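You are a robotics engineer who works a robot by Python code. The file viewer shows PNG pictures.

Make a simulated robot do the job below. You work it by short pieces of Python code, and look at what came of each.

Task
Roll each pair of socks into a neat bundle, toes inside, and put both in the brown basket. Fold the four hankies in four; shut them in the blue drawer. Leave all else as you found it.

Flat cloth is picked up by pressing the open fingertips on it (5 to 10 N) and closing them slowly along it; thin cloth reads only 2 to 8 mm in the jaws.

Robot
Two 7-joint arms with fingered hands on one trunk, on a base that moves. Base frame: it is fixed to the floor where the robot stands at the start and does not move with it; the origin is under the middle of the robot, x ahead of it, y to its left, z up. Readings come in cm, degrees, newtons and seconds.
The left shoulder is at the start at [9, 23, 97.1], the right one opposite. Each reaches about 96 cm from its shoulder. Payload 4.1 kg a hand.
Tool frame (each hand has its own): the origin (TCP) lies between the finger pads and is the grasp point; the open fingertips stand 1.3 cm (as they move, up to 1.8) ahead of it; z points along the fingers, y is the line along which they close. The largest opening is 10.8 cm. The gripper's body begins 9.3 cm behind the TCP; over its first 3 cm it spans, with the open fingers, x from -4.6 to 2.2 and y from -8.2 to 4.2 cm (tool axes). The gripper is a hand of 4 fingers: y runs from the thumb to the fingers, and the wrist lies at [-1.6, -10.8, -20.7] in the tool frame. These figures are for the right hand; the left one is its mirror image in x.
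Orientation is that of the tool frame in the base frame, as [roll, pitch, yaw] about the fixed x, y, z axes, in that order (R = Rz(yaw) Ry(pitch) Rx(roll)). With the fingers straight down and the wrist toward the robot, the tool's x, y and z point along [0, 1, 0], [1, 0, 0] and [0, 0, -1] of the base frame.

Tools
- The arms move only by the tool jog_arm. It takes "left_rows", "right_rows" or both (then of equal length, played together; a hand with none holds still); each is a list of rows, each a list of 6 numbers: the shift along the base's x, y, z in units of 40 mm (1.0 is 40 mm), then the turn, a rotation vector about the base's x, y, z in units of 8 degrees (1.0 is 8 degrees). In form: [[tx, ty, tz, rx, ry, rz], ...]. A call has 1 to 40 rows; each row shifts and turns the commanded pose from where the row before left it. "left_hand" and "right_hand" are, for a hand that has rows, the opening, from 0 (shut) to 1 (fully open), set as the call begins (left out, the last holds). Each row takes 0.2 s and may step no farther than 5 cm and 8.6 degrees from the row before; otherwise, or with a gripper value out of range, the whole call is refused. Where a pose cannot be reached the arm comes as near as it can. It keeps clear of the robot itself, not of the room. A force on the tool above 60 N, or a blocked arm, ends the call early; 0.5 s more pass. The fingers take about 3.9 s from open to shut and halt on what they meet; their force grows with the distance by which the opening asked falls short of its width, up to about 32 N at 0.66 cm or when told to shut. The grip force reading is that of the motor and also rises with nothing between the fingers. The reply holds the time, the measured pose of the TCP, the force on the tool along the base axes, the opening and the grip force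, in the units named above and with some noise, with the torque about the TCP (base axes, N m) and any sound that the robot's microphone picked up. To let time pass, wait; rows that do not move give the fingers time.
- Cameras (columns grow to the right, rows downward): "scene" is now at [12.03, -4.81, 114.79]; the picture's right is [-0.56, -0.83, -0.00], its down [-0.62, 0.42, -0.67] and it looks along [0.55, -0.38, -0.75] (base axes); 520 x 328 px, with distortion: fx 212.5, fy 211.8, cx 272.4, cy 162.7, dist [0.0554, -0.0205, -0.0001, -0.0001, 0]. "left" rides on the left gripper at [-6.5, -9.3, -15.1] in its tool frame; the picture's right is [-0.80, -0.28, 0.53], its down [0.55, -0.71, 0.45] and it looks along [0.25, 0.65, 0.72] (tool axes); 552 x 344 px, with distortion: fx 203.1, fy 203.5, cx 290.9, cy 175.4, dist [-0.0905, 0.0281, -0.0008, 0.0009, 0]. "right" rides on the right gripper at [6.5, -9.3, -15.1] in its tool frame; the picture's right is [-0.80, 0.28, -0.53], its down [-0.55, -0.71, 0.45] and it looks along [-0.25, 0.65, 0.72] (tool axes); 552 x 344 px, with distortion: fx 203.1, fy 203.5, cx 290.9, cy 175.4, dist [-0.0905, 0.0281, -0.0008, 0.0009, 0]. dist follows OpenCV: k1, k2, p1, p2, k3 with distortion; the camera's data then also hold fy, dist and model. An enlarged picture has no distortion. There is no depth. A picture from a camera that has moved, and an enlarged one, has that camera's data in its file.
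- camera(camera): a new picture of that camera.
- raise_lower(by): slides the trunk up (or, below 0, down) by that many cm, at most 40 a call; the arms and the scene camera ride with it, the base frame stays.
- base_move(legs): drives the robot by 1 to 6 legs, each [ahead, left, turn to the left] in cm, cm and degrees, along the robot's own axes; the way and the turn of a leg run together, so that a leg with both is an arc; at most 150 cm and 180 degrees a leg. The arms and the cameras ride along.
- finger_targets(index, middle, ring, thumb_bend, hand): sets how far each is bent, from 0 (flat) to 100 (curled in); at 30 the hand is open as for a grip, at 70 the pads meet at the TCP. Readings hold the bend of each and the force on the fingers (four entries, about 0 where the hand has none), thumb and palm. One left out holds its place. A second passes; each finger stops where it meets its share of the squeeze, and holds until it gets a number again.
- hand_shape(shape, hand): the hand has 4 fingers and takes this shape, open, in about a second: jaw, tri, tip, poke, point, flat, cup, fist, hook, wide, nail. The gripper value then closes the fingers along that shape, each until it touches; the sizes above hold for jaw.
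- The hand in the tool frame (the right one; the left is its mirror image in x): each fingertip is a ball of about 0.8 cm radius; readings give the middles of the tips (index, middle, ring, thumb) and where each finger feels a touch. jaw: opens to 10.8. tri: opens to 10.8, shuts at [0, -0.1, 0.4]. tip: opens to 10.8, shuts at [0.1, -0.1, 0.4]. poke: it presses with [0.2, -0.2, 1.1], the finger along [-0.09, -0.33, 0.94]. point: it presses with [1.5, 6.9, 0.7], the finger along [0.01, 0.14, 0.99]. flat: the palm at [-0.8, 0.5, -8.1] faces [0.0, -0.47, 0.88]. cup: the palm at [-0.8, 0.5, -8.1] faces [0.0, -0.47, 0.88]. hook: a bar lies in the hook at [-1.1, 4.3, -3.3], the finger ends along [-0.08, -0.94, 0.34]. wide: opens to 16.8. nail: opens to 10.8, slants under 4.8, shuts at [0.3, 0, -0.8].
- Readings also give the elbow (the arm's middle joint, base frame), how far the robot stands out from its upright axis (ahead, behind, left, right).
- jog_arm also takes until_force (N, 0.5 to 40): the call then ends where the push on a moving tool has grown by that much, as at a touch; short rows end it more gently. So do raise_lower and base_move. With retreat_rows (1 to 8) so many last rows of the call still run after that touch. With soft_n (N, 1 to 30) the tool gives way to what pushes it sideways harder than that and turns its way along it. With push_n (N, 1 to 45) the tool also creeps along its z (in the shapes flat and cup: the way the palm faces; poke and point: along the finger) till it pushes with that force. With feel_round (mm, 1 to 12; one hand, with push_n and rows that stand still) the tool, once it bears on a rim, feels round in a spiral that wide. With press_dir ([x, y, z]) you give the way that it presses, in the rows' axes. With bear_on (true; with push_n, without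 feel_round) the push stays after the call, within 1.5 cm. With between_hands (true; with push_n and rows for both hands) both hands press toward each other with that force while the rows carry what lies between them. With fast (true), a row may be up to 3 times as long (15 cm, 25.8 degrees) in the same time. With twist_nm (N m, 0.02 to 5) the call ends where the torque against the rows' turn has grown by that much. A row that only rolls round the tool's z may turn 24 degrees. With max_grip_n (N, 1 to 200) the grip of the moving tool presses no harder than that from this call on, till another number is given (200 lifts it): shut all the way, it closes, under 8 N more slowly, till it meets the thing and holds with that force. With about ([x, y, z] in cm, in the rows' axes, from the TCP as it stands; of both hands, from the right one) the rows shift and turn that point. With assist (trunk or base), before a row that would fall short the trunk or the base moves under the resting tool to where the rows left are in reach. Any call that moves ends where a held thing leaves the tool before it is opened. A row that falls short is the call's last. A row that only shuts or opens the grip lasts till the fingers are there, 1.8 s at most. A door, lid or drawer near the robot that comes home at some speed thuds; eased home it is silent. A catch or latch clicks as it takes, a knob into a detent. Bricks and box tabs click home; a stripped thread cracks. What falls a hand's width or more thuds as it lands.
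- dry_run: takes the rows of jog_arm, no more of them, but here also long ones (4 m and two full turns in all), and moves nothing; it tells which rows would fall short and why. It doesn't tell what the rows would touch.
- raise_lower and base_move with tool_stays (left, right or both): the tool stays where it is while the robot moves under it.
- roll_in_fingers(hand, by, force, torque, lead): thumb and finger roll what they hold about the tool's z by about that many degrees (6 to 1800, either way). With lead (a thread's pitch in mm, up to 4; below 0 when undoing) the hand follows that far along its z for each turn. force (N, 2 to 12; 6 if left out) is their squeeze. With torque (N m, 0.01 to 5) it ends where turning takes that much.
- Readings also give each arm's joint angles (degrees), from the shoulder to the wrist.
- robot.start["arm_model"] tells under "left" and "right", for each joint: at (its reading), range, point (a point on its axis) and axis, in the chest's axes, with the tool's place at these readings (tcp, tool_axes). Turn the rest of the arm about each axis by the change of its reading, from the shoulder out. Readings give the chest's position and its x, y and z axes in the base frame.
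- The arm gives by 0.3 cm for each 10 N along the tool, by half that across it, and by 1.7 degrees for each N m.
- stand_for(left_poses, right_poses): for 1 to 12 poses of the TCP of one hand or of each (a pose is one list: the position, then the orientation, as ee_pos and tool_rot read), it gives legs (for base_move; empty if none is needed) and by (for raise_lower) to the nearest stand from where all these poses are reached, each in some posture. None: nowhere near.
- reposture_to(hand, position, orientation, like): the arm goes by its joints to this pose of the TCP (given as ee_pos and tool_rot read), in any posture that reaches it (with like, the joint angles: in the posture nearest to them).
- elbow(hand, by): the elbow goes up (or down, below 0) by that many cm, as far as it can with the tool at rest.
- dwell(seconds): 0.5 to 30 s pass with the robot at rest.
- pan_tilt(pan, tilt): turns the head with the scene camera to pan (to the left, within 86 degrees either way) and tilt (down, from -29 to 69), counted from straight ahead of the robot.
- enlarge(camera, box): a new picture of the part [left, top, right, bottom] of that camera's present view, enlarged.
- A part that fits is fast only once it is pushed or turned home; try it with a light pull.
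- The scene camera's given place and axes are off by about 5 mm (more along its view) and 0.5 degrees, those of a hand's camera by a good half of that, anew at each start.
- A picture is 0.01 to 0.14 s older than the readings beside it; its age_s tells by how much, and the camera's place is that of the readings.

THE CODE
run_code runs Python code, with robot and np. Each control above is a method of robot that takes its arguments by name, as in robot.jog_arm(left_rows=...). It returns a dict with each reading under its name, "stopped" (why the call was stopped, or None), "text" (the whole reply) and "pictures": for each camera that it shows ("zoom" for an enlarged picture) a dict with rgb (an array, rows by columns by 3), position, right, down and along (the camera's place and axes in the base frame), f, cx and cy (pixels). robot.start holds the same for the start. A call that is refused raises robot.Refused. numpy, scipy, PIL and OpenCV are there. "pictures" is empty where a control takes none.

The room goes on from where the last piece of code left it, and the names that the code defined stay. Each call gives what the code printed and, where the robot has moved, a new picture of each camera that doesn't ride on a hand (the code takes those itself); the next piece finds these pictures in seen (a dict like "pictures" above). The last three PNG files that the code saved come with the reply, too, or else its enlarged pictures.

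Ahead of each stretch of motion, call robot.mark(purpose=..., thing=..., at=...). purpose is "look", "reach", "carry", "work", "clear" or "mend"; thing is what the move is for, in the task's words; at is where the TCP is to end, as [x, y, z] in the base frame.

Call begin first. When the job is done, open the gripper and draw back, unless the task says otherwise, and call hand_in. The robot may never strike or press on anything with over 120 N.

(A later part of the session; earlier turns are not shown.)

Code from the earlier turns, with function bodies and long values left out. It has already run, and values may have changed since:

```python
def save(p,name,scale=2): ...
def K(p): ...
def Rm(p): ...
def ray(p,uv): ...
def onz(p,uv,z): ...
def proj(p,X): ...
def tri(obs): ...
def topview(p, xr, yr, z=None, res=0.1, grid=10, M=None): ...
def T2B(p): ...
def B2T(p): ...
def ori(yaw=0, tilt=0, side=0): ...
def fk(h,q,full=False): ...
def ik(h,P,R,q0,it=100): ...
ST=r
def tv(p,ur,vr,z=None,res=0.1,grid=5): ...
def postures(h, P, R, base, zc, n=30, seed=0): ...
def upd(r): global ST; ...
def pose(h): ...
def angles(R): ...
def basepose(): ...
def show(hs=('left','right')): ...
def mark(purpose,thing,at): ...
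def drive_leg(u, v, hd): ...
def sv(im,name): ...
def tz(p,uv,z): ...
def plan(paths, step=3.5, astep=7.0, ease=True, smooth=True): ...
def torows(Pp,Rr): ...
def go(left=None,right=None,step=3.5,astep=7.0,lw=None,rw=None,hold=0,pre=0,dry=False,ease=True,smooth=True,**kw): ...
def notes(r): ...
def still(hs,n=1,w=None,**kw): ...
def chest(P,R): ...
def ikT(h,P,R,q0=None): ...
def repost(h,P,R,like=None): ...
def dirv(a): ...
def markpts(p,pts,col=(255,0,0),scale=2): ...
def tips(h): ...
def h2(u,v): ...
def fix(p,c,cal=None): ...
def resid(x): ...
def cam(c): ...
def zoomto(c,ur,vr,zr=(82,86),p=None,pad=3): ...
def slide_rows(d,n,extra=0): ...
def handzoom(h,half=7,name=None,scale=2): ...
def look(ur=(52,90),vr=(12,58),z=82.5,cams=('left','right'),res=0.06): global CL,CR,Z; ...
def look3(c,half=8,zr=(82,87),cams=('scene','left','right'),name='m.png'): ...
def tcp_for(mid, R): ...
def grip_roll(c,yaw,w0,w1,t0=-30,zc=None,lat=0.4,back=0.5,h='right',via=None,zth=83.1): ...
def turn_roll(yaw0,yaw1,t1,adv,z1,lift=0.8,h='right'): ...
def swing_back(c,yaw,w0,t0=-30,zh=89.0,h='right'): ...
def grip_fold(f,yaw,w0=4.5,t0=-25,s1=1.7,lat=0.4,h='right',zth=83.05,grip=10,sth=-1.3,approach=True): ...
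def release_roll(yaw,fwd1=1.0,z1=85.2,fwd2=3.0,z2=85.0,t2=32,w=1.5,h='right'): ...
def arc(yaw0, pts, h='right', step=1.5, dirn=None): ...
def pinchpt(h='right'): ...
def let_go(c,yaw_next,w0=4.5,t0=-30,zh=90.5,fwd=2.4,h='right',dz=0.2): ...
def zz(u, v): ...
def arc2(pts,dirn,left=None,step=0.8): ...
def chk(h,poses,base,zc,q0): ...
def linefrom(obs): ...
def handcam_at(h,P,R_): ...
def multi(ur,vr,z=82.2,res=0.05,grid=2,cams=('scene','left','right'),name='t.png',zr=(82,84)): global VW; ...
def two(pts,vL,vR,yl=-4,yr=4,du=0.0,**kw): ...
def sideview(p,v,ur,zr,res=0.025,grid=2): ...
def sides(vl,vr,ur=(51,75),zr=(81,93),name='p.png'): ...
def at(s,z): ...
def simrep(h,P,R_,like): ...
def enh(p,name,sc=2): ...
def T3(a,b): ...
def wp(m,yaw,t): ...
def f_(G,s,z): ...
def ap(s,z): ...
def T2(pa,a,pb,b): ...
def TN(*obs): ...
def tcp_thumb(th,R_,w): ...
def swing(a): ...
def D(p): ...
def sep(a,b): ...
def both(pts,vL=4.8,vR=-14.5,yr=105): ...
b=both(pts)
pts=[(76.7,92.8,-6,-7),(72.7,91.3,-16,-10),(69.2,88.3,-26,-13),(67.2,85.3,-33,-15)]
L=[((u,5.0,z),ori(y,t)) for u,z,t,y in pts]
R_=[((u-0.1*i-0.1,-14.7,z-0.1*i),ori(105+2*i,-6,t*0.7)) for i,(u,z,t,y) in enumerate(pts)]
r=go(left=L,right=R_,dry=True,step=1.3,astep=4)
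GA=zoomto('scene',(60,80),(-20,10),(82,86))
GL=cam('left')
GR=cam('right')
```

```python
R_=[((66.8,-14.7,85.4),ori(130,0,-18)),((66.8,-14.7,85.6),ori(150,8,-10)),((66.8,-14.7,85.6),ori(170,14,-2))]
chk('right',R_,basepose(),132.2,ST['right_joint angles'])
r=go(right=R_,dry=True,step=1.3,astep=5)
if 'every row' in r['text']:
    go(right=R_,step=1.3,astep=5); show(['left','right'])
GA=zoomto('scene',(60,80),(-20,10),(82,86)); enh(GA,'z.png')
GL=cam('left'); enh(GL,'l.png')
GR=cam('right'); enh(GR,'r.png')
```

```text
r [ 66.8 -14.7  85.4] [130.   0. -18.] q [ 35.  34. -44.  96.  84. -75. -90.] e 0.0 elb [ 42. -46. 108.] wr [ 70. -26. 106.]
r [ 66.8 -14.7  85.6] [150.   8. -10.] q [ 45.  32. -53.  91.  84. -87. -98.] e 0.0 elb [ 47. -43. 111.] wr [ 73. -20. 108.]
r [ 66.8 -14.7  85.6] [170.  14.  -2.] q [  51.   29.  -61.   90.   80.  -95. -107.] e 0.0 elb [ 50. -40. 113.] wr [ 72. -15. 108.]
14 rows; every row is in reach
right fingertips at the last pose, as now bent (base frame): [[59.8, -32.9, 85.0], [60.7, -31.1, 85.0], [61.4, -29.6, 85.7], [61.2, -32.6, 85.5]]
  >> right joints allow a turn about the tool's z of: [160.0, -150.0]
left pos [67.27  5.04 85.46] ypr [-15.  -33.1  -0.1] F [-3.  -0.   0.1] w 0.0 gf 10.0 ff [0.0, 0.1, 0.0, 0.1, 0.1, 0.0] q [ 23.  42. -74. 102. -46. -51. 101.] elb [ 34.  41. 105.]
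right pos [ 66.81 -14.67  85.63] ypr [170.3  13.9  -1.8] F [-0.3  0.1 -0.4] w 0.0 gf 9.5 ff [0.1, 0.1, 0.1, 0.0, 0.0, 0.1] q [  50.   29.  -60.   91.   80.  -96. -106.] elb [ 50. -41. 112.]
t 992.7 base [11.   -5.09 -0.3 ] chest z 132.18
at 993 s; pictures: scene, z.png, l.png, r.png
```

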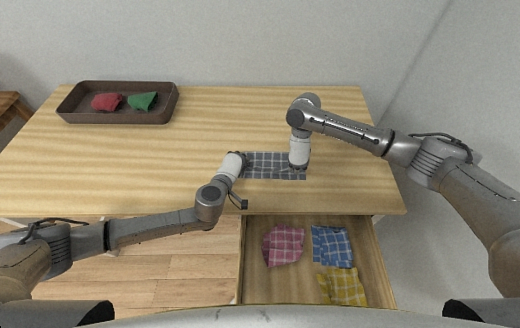

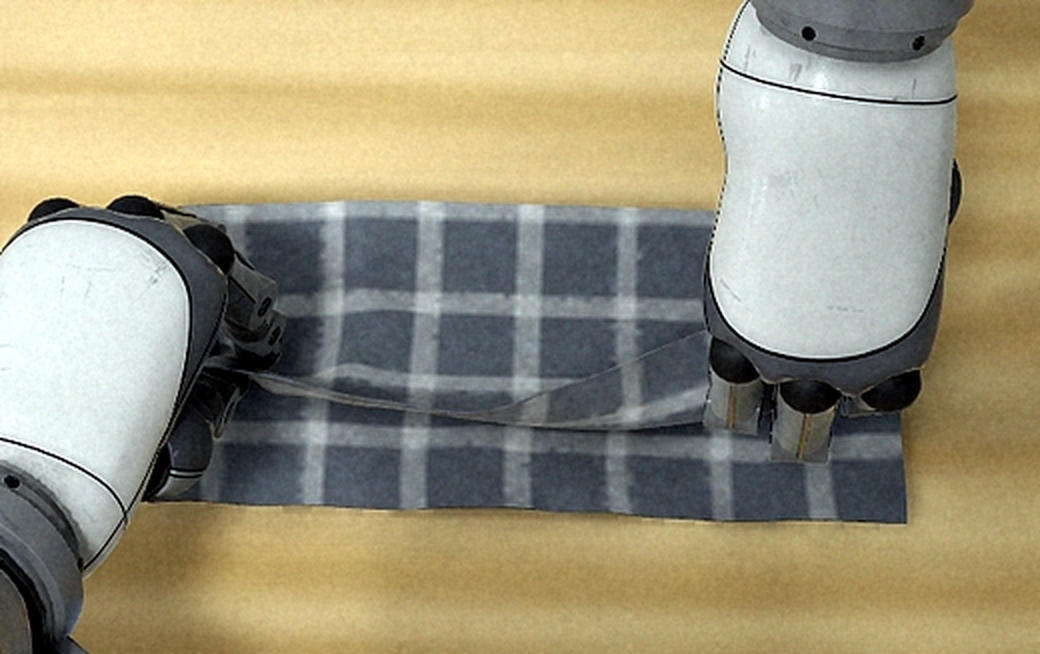

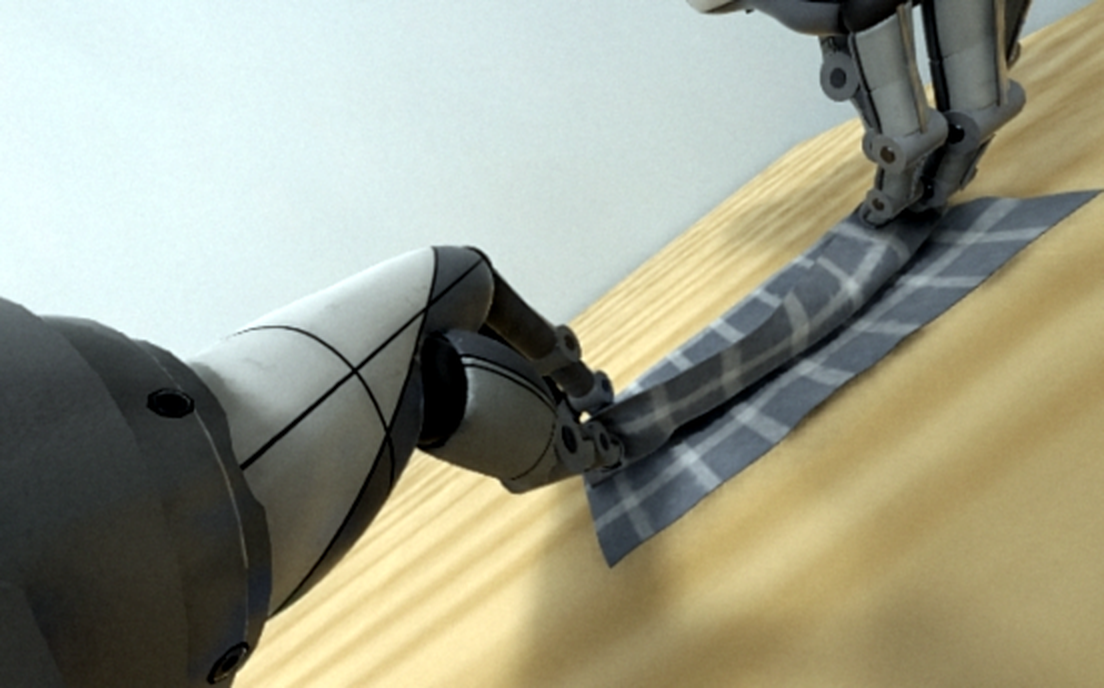

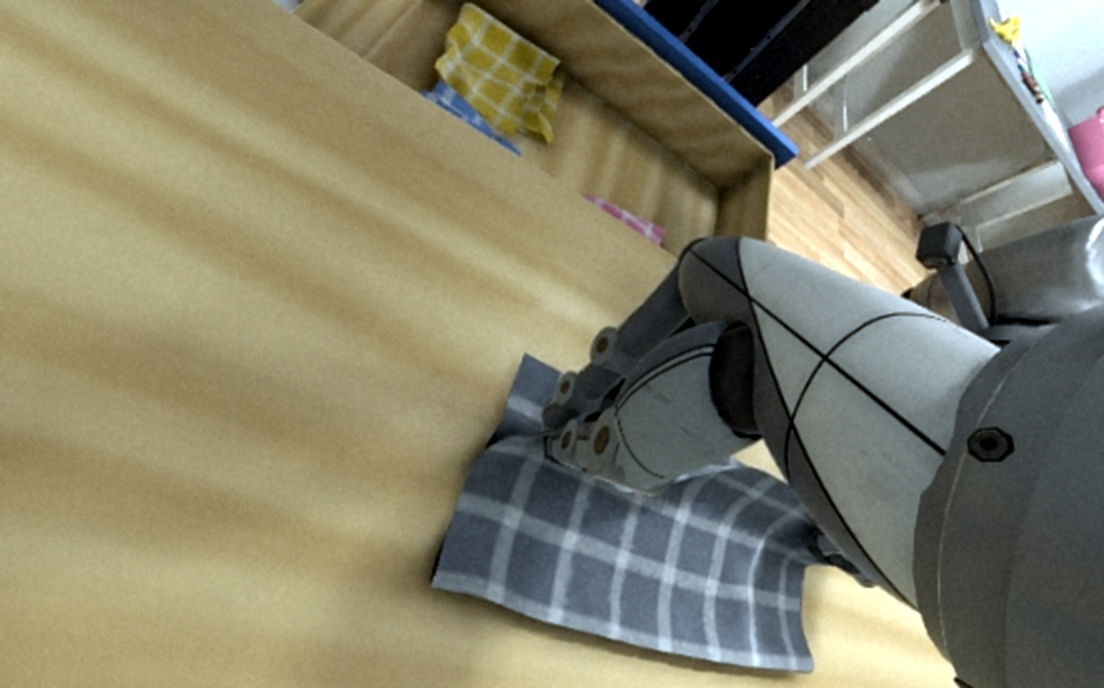

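```python
go(right=[((67.4,-14.6,85.2),ori(168,10,0))],rw=3.2,step=0.3,hold=2)
R_=[((66.5,-14.3,84.5),ori(165,3,0)),((63.5,-14.5,84.25),ori(162,0,0)),((60.5,-15,84.3),ori(158,0,0)),((59.3,-16,86.5),ori(150,-2,0)),((60,-21,91),ori(125,-8,0))]
r=go(right=R_,dry=True,step=1.3,astep=5)
if 'every row' in r['text']:
    mark('clear','grey hankie',(60,-21,91))
    go(right=R_,step=1.3,astep=5); show(['left','right'])
GA=zoomto('scene',(60,80),(-20,10),(82,86)); enh(GA,'z.png')
GL=cam('left'); enh(GL,'l.png')
multi((58,84),(-22,12),res=0.06)
```

```text
>> left_mean force: [-2.86, 0.86, 0.12]
  >> right_mean force: [0.49, -0.56, -0.33]
  >> right joints allow a turn about the tool's z of: [170.0, -150.0]
15 rows; every row is in reach
right fingertips at the last pose, as now bent (base frame): [[50.6, -34.4, 90.8], [52.2, -33.8, 90.8], [53.9, -33.3, 91.3], [53.1, -38.6, 90.3]]
  >> right joints allow a turn about the tool's z of: [180.0, -140.0]
left pos [67.27  5.   85.47] ypr [-15.  -33.1  -0.1] F [-1.7  0.4  0.2] w 0.0 gf 10.1 ff [0.0, 0.1, 0.0, 0.1, 0.1, 0.1] q [ 23.  42. -74. 102. -46. -51. 101.] elb [ 34.  41. 105.]
right pos [ 60.04 -21.12  91.04] ypr [124.9  -8.    0.3] F [ 1.8  0.9 -0.7] w 2.97 gf 0.1 ff [0.0, 0.0, 0.0, 0.1, 0.0, 0.0] q [ 35.  43. -39. 104. 100. -88. -73.] elb [ 41. -52. 111.]
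t 998.1 base [11.   -5.09 -0.3 ] chest z 132.18
at 998 s; pictures: scene, z.png, l.png, t.png
```

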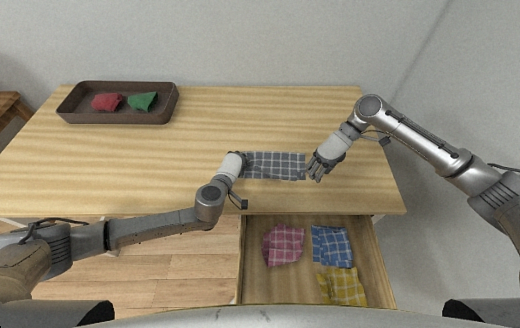

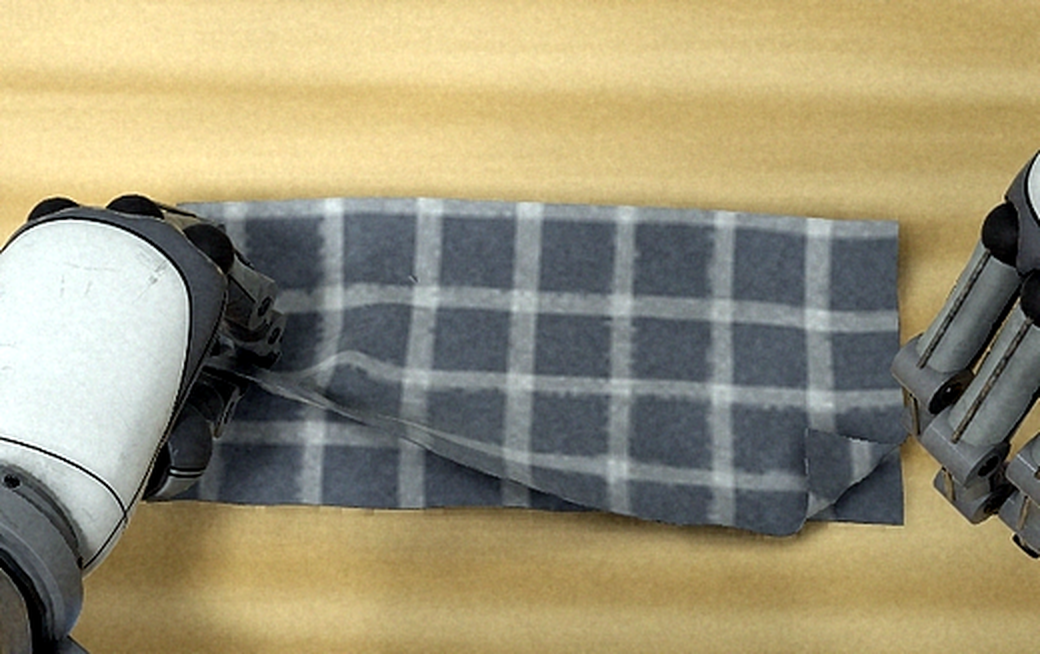

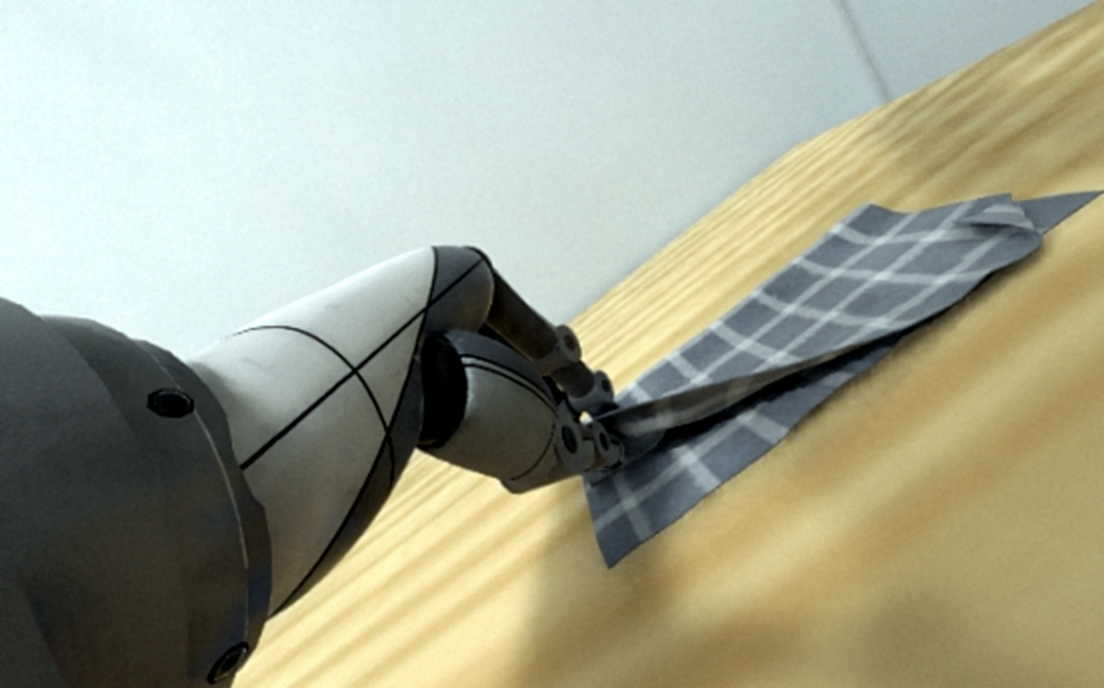

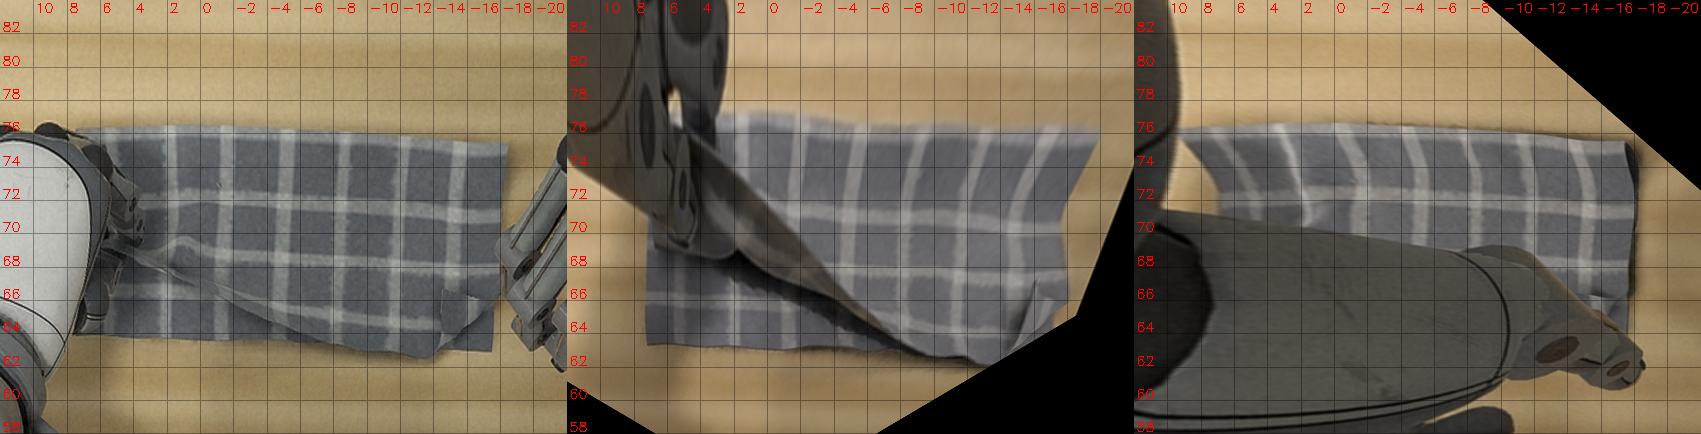

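```python
go(left=[((66.9,5.1,85.1),ori(-15,-33))],step=0.4)
still(['left'],3,w=2.6)
L=[((65.3,5.3,84.8),ori(-15,-30)),((62.6,5.6,84.6),ori(-15,-27)),((60.3,6,85.8),ori(-17,-24)),((60,8,90.5),ori(-30,-16))]
r=go(left=L,dry=True,step=1.2)
if 'every row' in r['text']:
    go(left=L,step=1.2); show(['left'])
GA=zoomto('scene',(60,80),(-20,10),(82,86)); enh(GA,'z.png')
GL=zoomto('left',(61,69),(-19,-11),(82,84)); enh(GL,'l.png')
GA2=zoomto('scene',(61,69),(-19,-11),(82,84)); enh(GA2,'z2.png')
```

```text
>> left joints allow a turn about the tool's z of: [330.0, -120.0]
  >> left_mean force: [-0.33, -2.16, 1.71]
  >> right_mean force: [2.05, 0.36, -0.71]
  >> left joints allow a turn about the tool's z of: [330.0, -120.0]
12 rows; every row is in reach
left fingertips at the last pose, as now bent (base frame): [[60.8, -10.6, 90.7], [62.1, -9.3, 90.7], [63.3, -7.9, 91.0], [58.6, -7.0, 89.6]]
  >> left joints allow a turn about the tool's z of: [270.0, -110.0]
left pos [60.05  7.99 90.49] ypr [-29.9 -16.1   0.4] F [-0.3 -0.6 -2.6] w 2.62 gf 0.1 ff [0.0, 0.0, 0.1, 0.0, 0.0, 0.0] q [ 32.  59. -82. 126. -17. -49.  82.] elb [ 36.  48. 115.]
t 1003.2 base [11.   -5.09 -0.3 ] chest z 132.24
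at 1003 s; pictures: scene, z.png, l.png, z2.png
```

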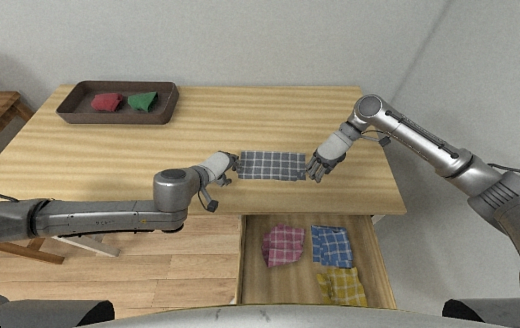

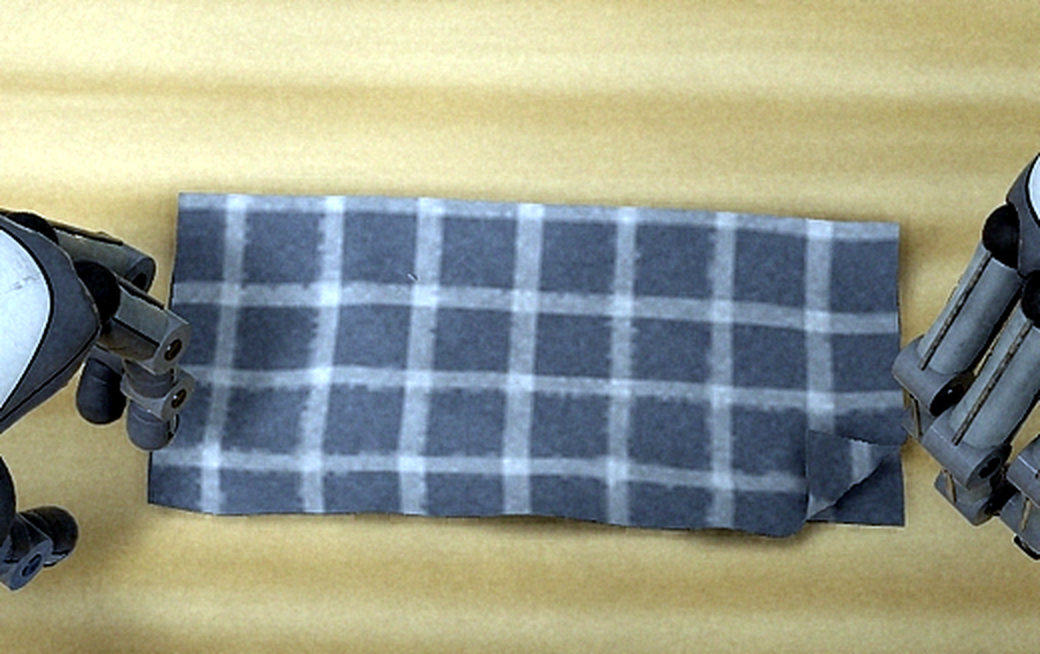

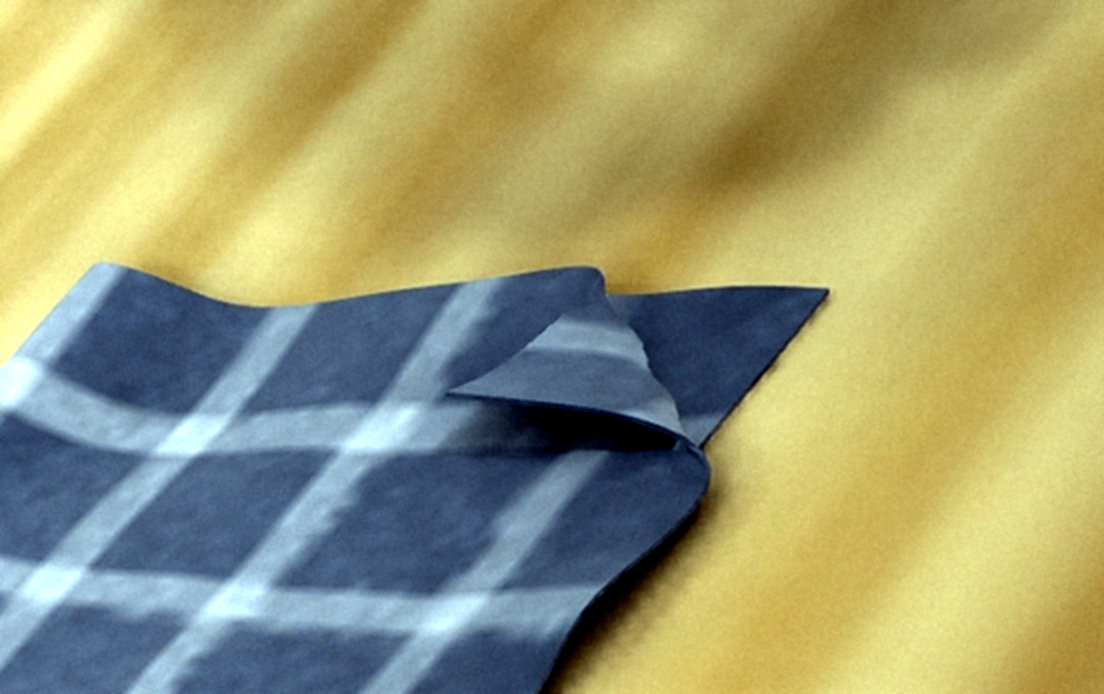

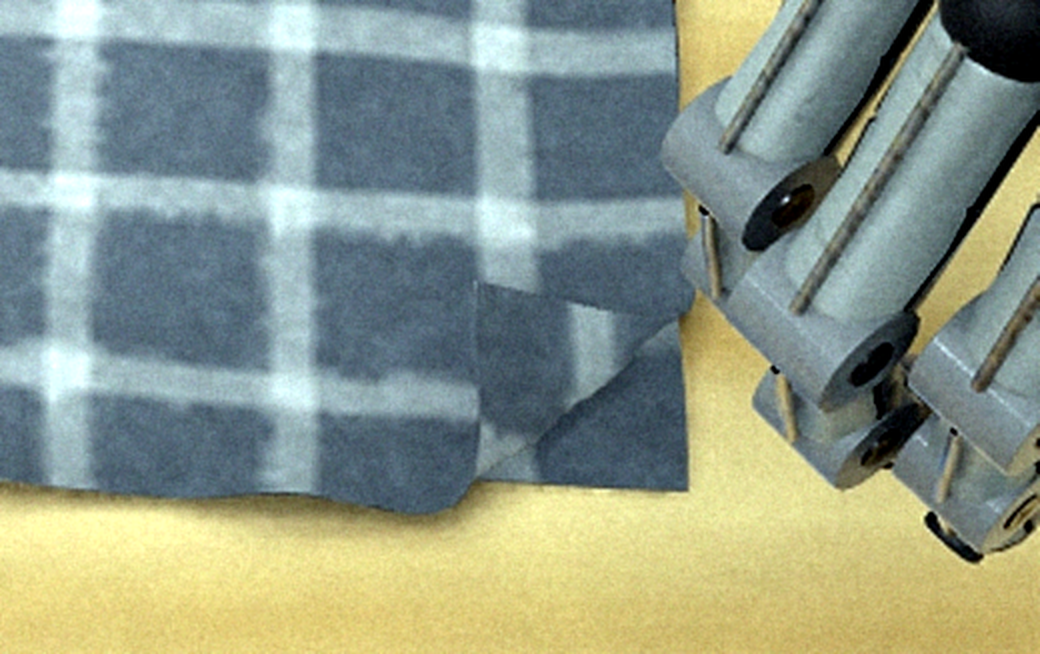

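```python
print(TN((GA2,(478,283)),(GL,(447,393))), TN((GA2,(478,480)),(GL,(688,438))), TN((GA2,(688,490)),(GL,(828,289))))
mark('mend','grey hankie',(66.6,-14.1,83.4))
R_=[((63.5,-17.5,90),ori(85,-4)),((66.3,-14.4,87),ori(50,0)),((66.5,-14.15,85.0),ori(45,0))]
r=go(right=R_,dry=True,step=2,astep=7)
if 'every row' in r['text']:
    go(right=R_,step=2,astep=7,rw=1.3); show(['right']); print(tips('right'))
GL=zoomto('left',(61,69),(-19,-11),(82,85)); enh(GL,'l.png')
multi((60,72),(-21,-9),z=82.8,res=0.03,grid=1)
```

```text
(array([ 65.9, -14.5,  83.1]), [0.13, 0.13]) (array([ 62.9, -14.4,  82.3]), [0.12, 0.12]) (array([ 62.9, -17.6,  81.8]), [0.14, 0.14])
13 rows; every row is in reach
right fingertips at the last pose, as now bent (base frame): [[61.9, -29.7, 84.4], [62.8, -31.1, 84.4], [63.7, -32.7, 84.9], [58.2, -32.9, 84.6]]
  >> right joints allow a turn about the tool's z of: [80.0, -210.0]
right pos [ 66.53 -14.08  84.9 ] ypr [44.7  0.   0.2] F [ 2.  -0.1  1.9] w 1.08 gf 0.0 ff [0.1, 0.1, 0.0, 0.1, 0.0, 0.0] q [ 19.  26. -41. 110.  29. -67.   8.] elb [ 33. -44. 100.]
t 1006.2 base [11.   -5.09 -0.3 ] chest z 132.24
[[ 66.92 -12.55  84.54]
 [ 68.13 -13.7   84.57]
 [ 69.48 -14.91  84.85]
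 [ 65.4  -15.13  84.45]]
at 1006 s; pictures: scene, l.png, t.png
```

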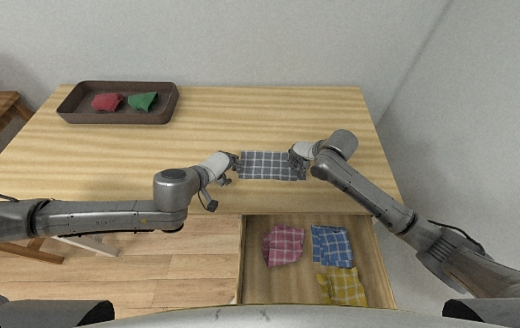

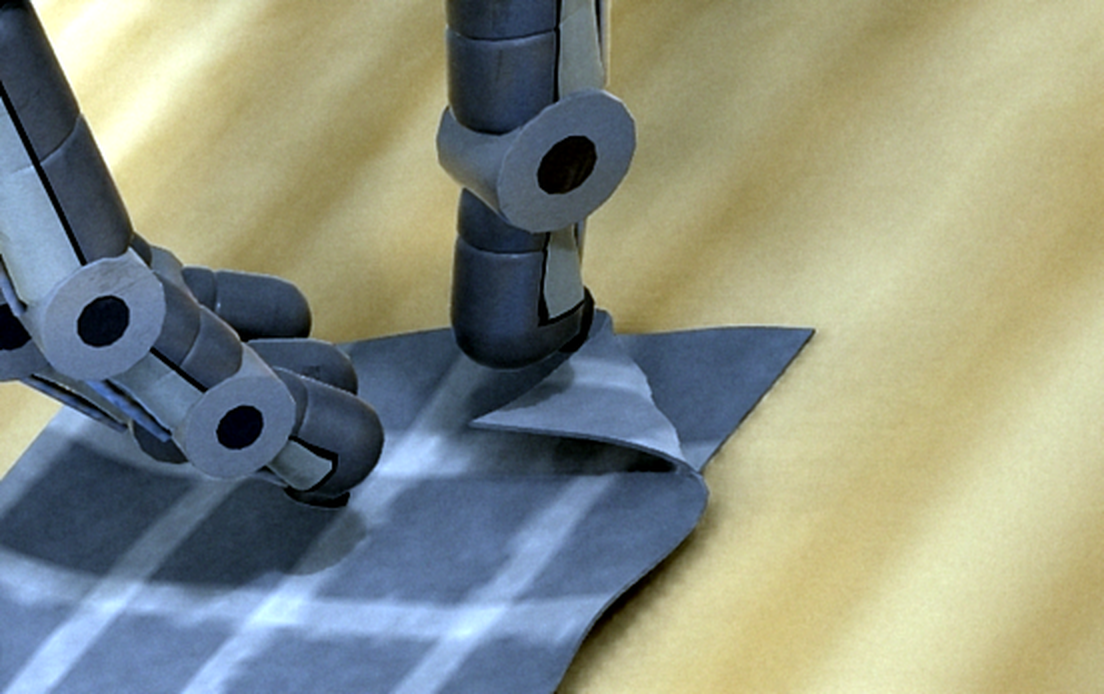

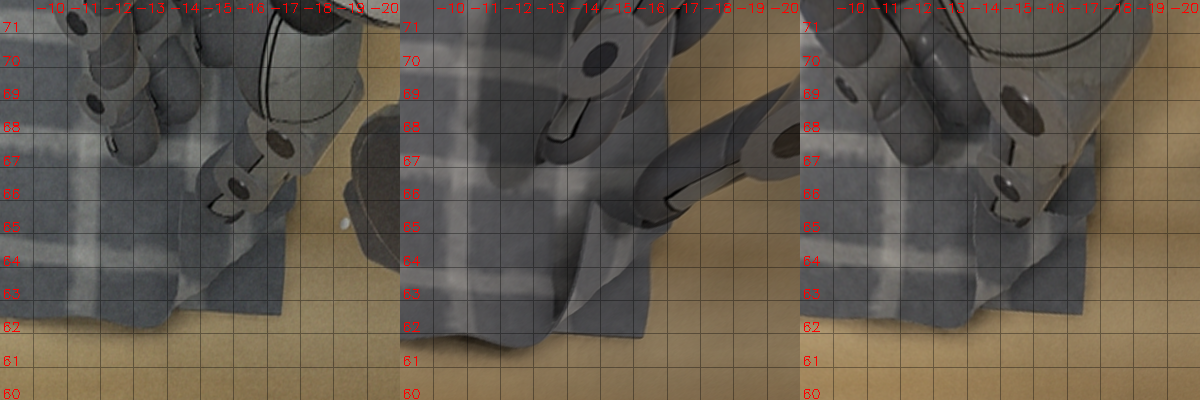

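```python
go(right=[((66.55,-14.05,83.55),ori(45,0.8))],step=0.7)
still(['right'],3,push_n=5); show(['right'])
r=upd(robot.jog_arm(right_rows=slide_rows(2.0*dirv(-135),7,1),right_hand=5.1/10.8,push_n=5)); notes(r); show(['right']); print(tips('right'))
GL=zoomto('left',(60,69),(-20,-11),(82,85)); enh(GL,'l.png')
GA2=zoomto('scene',(60,69),(-20,-11),(82,84)); enh(GA2,'z2.png')
```

```text
>> right joints allow a turn about the tool's z of: [80.0, -210.0]
  >> left_mean force: [-0.33, -0.83, -2.98]
  >> right_mean force: [0.35, 0.8, 2.73]
  >> right joints allow a turn about the tool's z of: [80.0, -210.0]
right pos [ 66.55 -14.03  83.44] ypr [45.2  0.4 -0.2] F [0.3 0.7 2.5] w 1.38 gf 0.2 ff [0.1, 0.0, 0.0, 0.1, 0.0, 0.0] q [ 19.  26. -42. 108.  28. -65.   7.] elb [ 33. -43. 100.]
t 1008.1 base [11.   -5.09 -0.3 ] chest z 132.24
  >> right joints allow a turn about the tool's z of: [90.0, -220.0]
right pos [ 65.17 -15.34  83.38] ypr [45.3  0.4 -0.3] F [2.8 2.5 5.6] w 5.1 gf 0.0 ff [0.0, 0.1, 0.0, 0.0, 0.0, 0.0] q [ 17.  28. -41. 110.  28. -65.   6.] elb [ 32. -45. 100.]
t 1010.2 base [11.   -5.09 -0.3 ] chest z 132.24
[[ 66.95 -12.39  82.96]
 [ 68.19 -13.7   82.93]
 [ 69.42 -15.02  83.24]
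 [ 63.01 -17.99  83.14]]
at 1010 s; pictures: scene, l.png, z2.png
```

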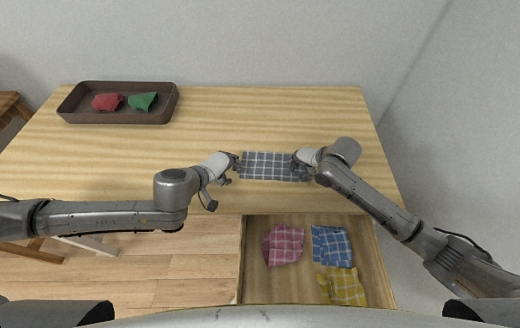

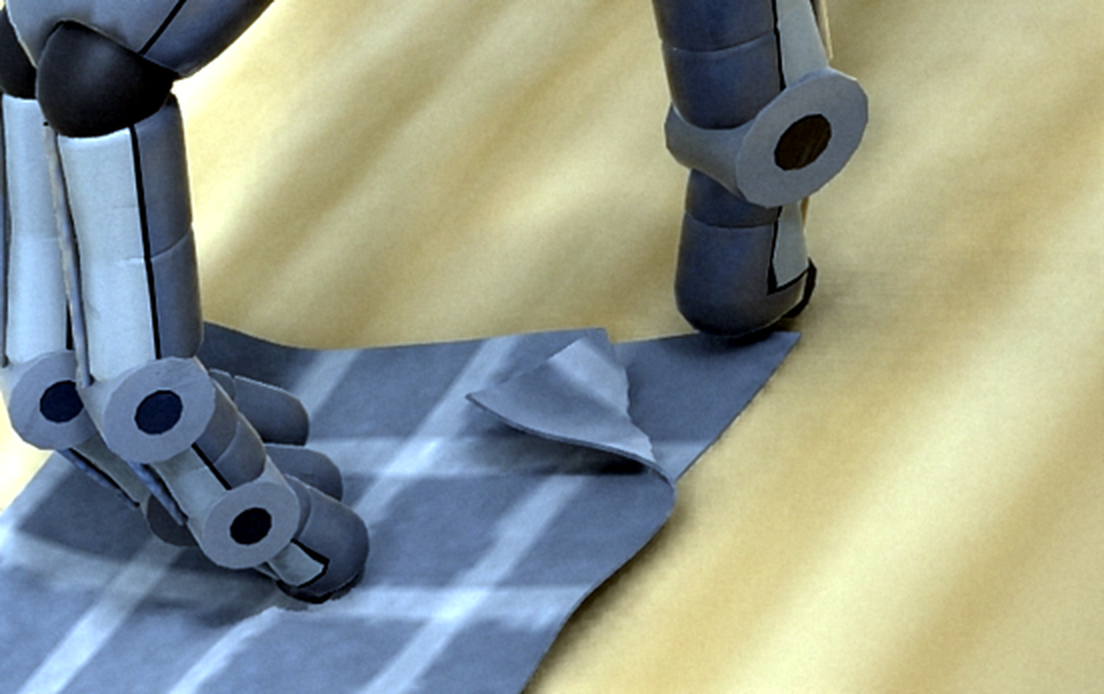

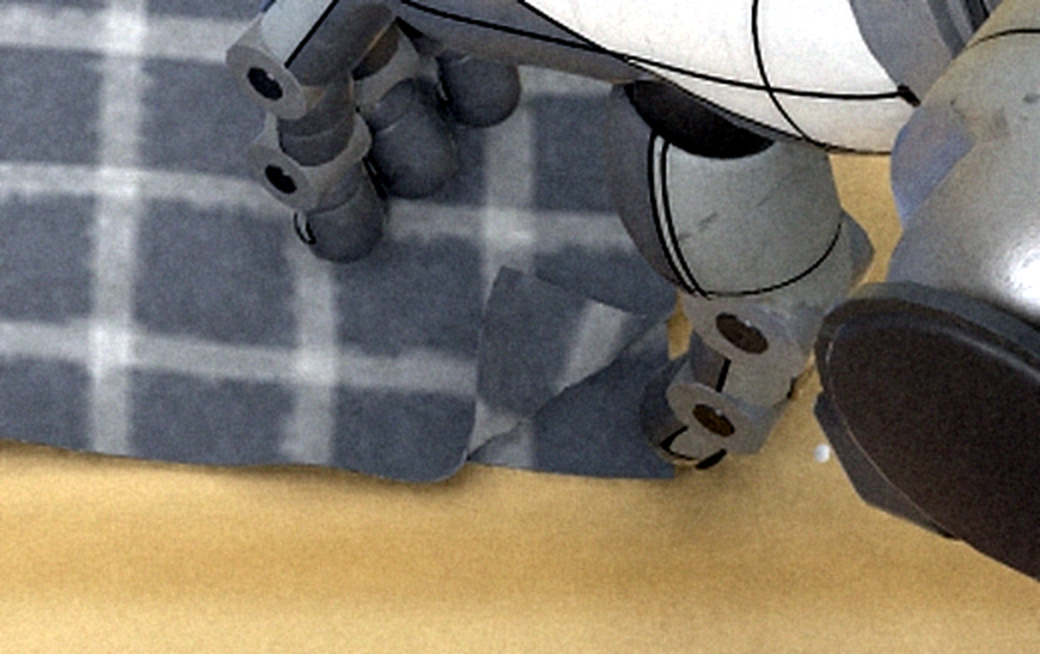

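```python
print(TN((GA2,(502,268)),(GL,(467,397))), TN((GA2,(470,458)),(GL,(665,478))), TN((GA2,(672,477)),(GL,(798,333))), TN((GA2,(668,315)),(GL,(607,330))), TN((GA2,(315,358)),(GL,(440,615))))
GR=zoomto('right',(61,68),(-19,-12),(82,84)); enh(GR,'r.png')
```

```text
(array([ 65.4, -15.3,  83.4]), [0.15, 0.15]) (array([ 62.4, -14.7,  82.1]), [0.17, 0.17]) (array([ 62.1, -18.1,  81.9]), [0.16, 0.16]) (array([ 65.1, -18.3,  82.1]), [0.21, 0.21]) (array([ 64.7, -12.2,  81.6]), [0.12, 0.12])
at 1010 s; pictures: r.png
```

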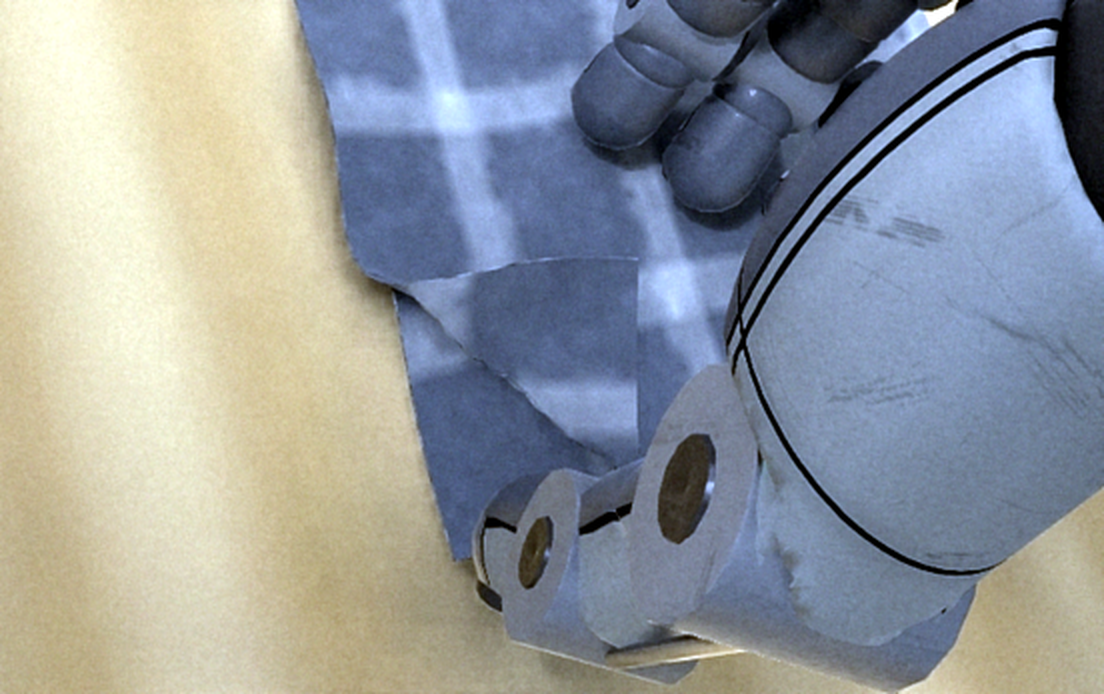

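```python
R_=[((65.4,-15.7,83.95),ori(45,2)),((65.3,-16.5,83.8),ori(45,3)),((63.4,-18.45,83.78),ori(45,3)),((61.9,-19.95,84.4),ori(45,3)),((60.2,-21.65,84.3),ori(45,3)),((59.8,-23,86.5),ori(45,0))]
go(right=R_,step=0.6); show(['right'])
GL=zoomto('left',(60,69),(-20,-11),(82,85)); enh(GL,'l.png')
GA=zoomto('scene',(60,80),(-22,10),(82,86)); enh(GA,'z.png')
GR=zoomto('right',(61,68),(-19,-12),(82,84)); enh(GR,'r.png')
```

```text
>> right joints allow a turn about the tool's z of: [110.0, -260.0]
right pos [ 59.81 -23.15  86.23] ypr [44.8  0.3 -0.1] F [ 0.6  0.9 -0.7] w 5.08 gf 0.0 ff [0.0, 0.0, 0.1, 0.0, 0.1, 0.0] q [  8.  39. -36. 124.  33. -66.   6.] elb [ 26. -52. 102.]
t 1014.8 base [11.   -5.09 -0.3 ] chest z 132.24
at 1015 s; pictures: scene, l.png, z.png, r.png
```

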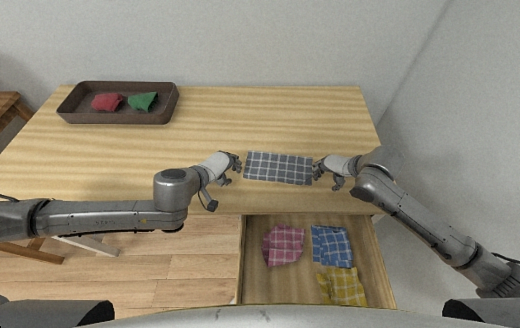

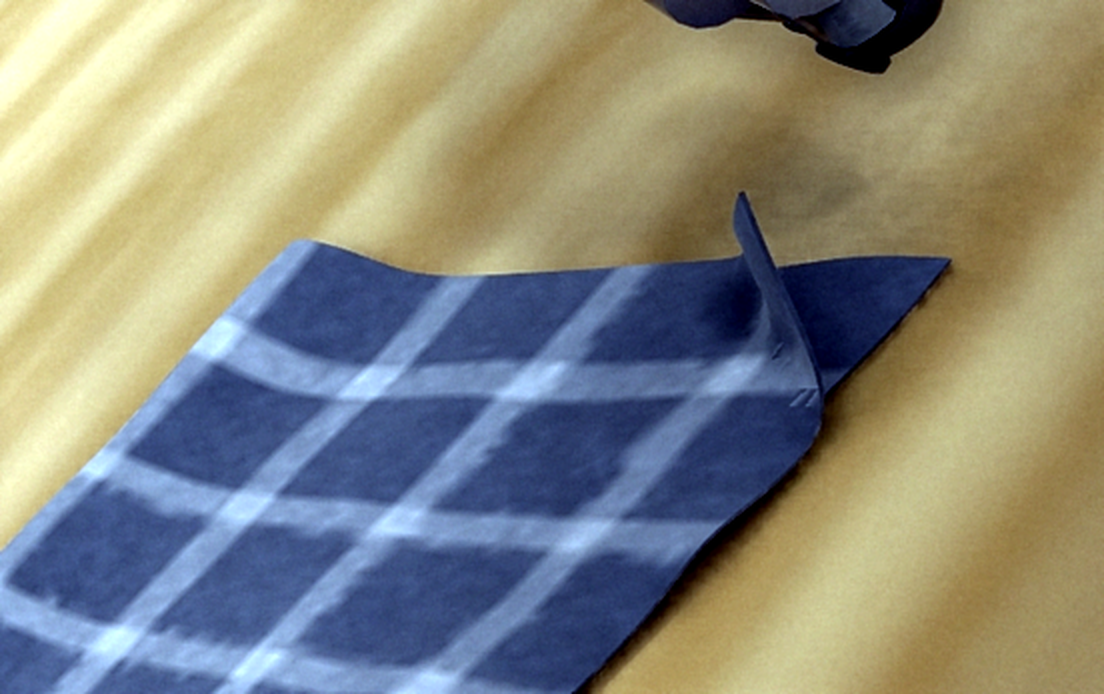

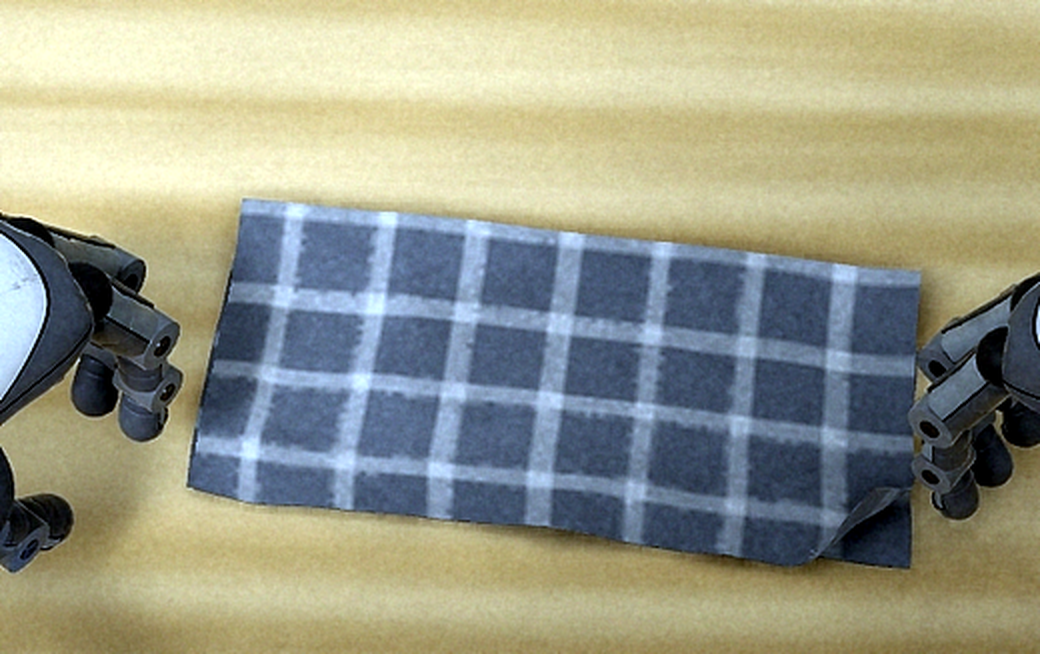

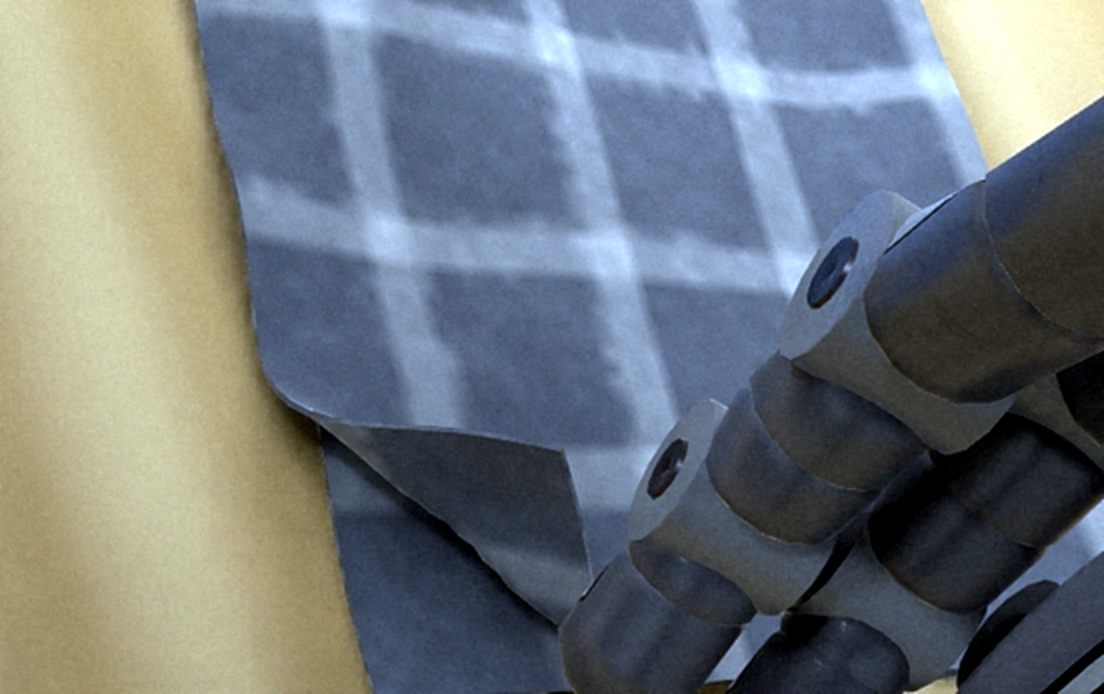

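```python
tip,e=TN((GL,(743,193)),(GR,(565,450))); print(tip,e, TN((GL,(822,415)),(GR,(305,412))))
tip=np.array(tip).ravel(); off=np.array([1.78,2.95,-0.55]); dv=dirv(45)
def ix(s,z): q=tip+s*dv; q[2]=z; return (q-off,ori(45,3))
R_=[ix(1.2,86.6),ix(1.6,85.4),ix(0.3,84.5),ix(-0.7,83.7),ix(-1.0,83.25)]
print([r[0].round(1) for r in R_])
go(right=R_,step=0.8)
still(['right'],4,push_n=5); show(['right'])
P,_=pose('right')
mark('clear','grey hankie',(68,-36,98))
R_=[(P+[-0.8,-0.8,0.4],ori(45,3)),(P+[-1,-3,4],ori(42,0)),((64,-33,94),ori(25,-6)),((70,-37,99),ori(8,-10))]
L=[((63,3,91),ori(-50,-10)),((66.5,-9,91),ori(-78,-4)),((67,-17,88),ori(-94,0.5)),((67,-18.7,86),ori(-96,0.6))]
r=go(right=R_,dry=True,step=2.5)
if 'every row' in r['text']: go(right=R_,step=2.5)
GL=zoomto('left',(58,69),(-22,-13),(82,85)); enh(GL,'l.png')
multi((56,80),(-24,8),res=0.05,cams=('scene','left'))
```

```text
[ 62.2 -17.9  84.7] [0.17, 0.17] (array([ 60.8, -15.9,  82.1]), [0.22, 0.22])
[array([ 61.3, -20. ,  87.1]), array([ 61.6, -19.7,  86. ]), array([ 60.6, -20.6,  85. ]), array([ 59.9, -21.3,  84.2]), array([ 59.7, -21.6,  83.8])]
  >> right joints allow a turn about the tool's z of: [110.0, -260.0]
  >> left_mean force: [-1.2, -1.42, -1.91]
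  >> right_mean force: [2.23, -0.46, 1.27]
  >> right joints allow a turn about the tool's z of: [100.0, -260.0]
right pos [ 59.71 -21.54  83.5 ] ypr [45.3  2.5  0.2] F [ 2.5 -0.4  4. ] w 5.05 gf 0.1 ff [0.1, 0.1, 0.1, 0.1, 0.0, 0.0] q [  9.  36. -39. 120.  31. -66.   6.] elb [ 26. -50. 101.]
t 1018.8 base [11.   -5.09 -0.3 ] chest z 132.25
12 rows; every row is in reach
right fingertips at the last pose, as now bent (base frame): [[60.7, -54.1, 98.9], [60.6, -55.8, 98.9], [60.3, -57.7, 99.2], [54.1, -54.3, 97.9]]
  >> right joints allow a turn about the tool's z of: [110.0, -230.0]
at 1022 s; pictures: scene, l.png, t.png
```

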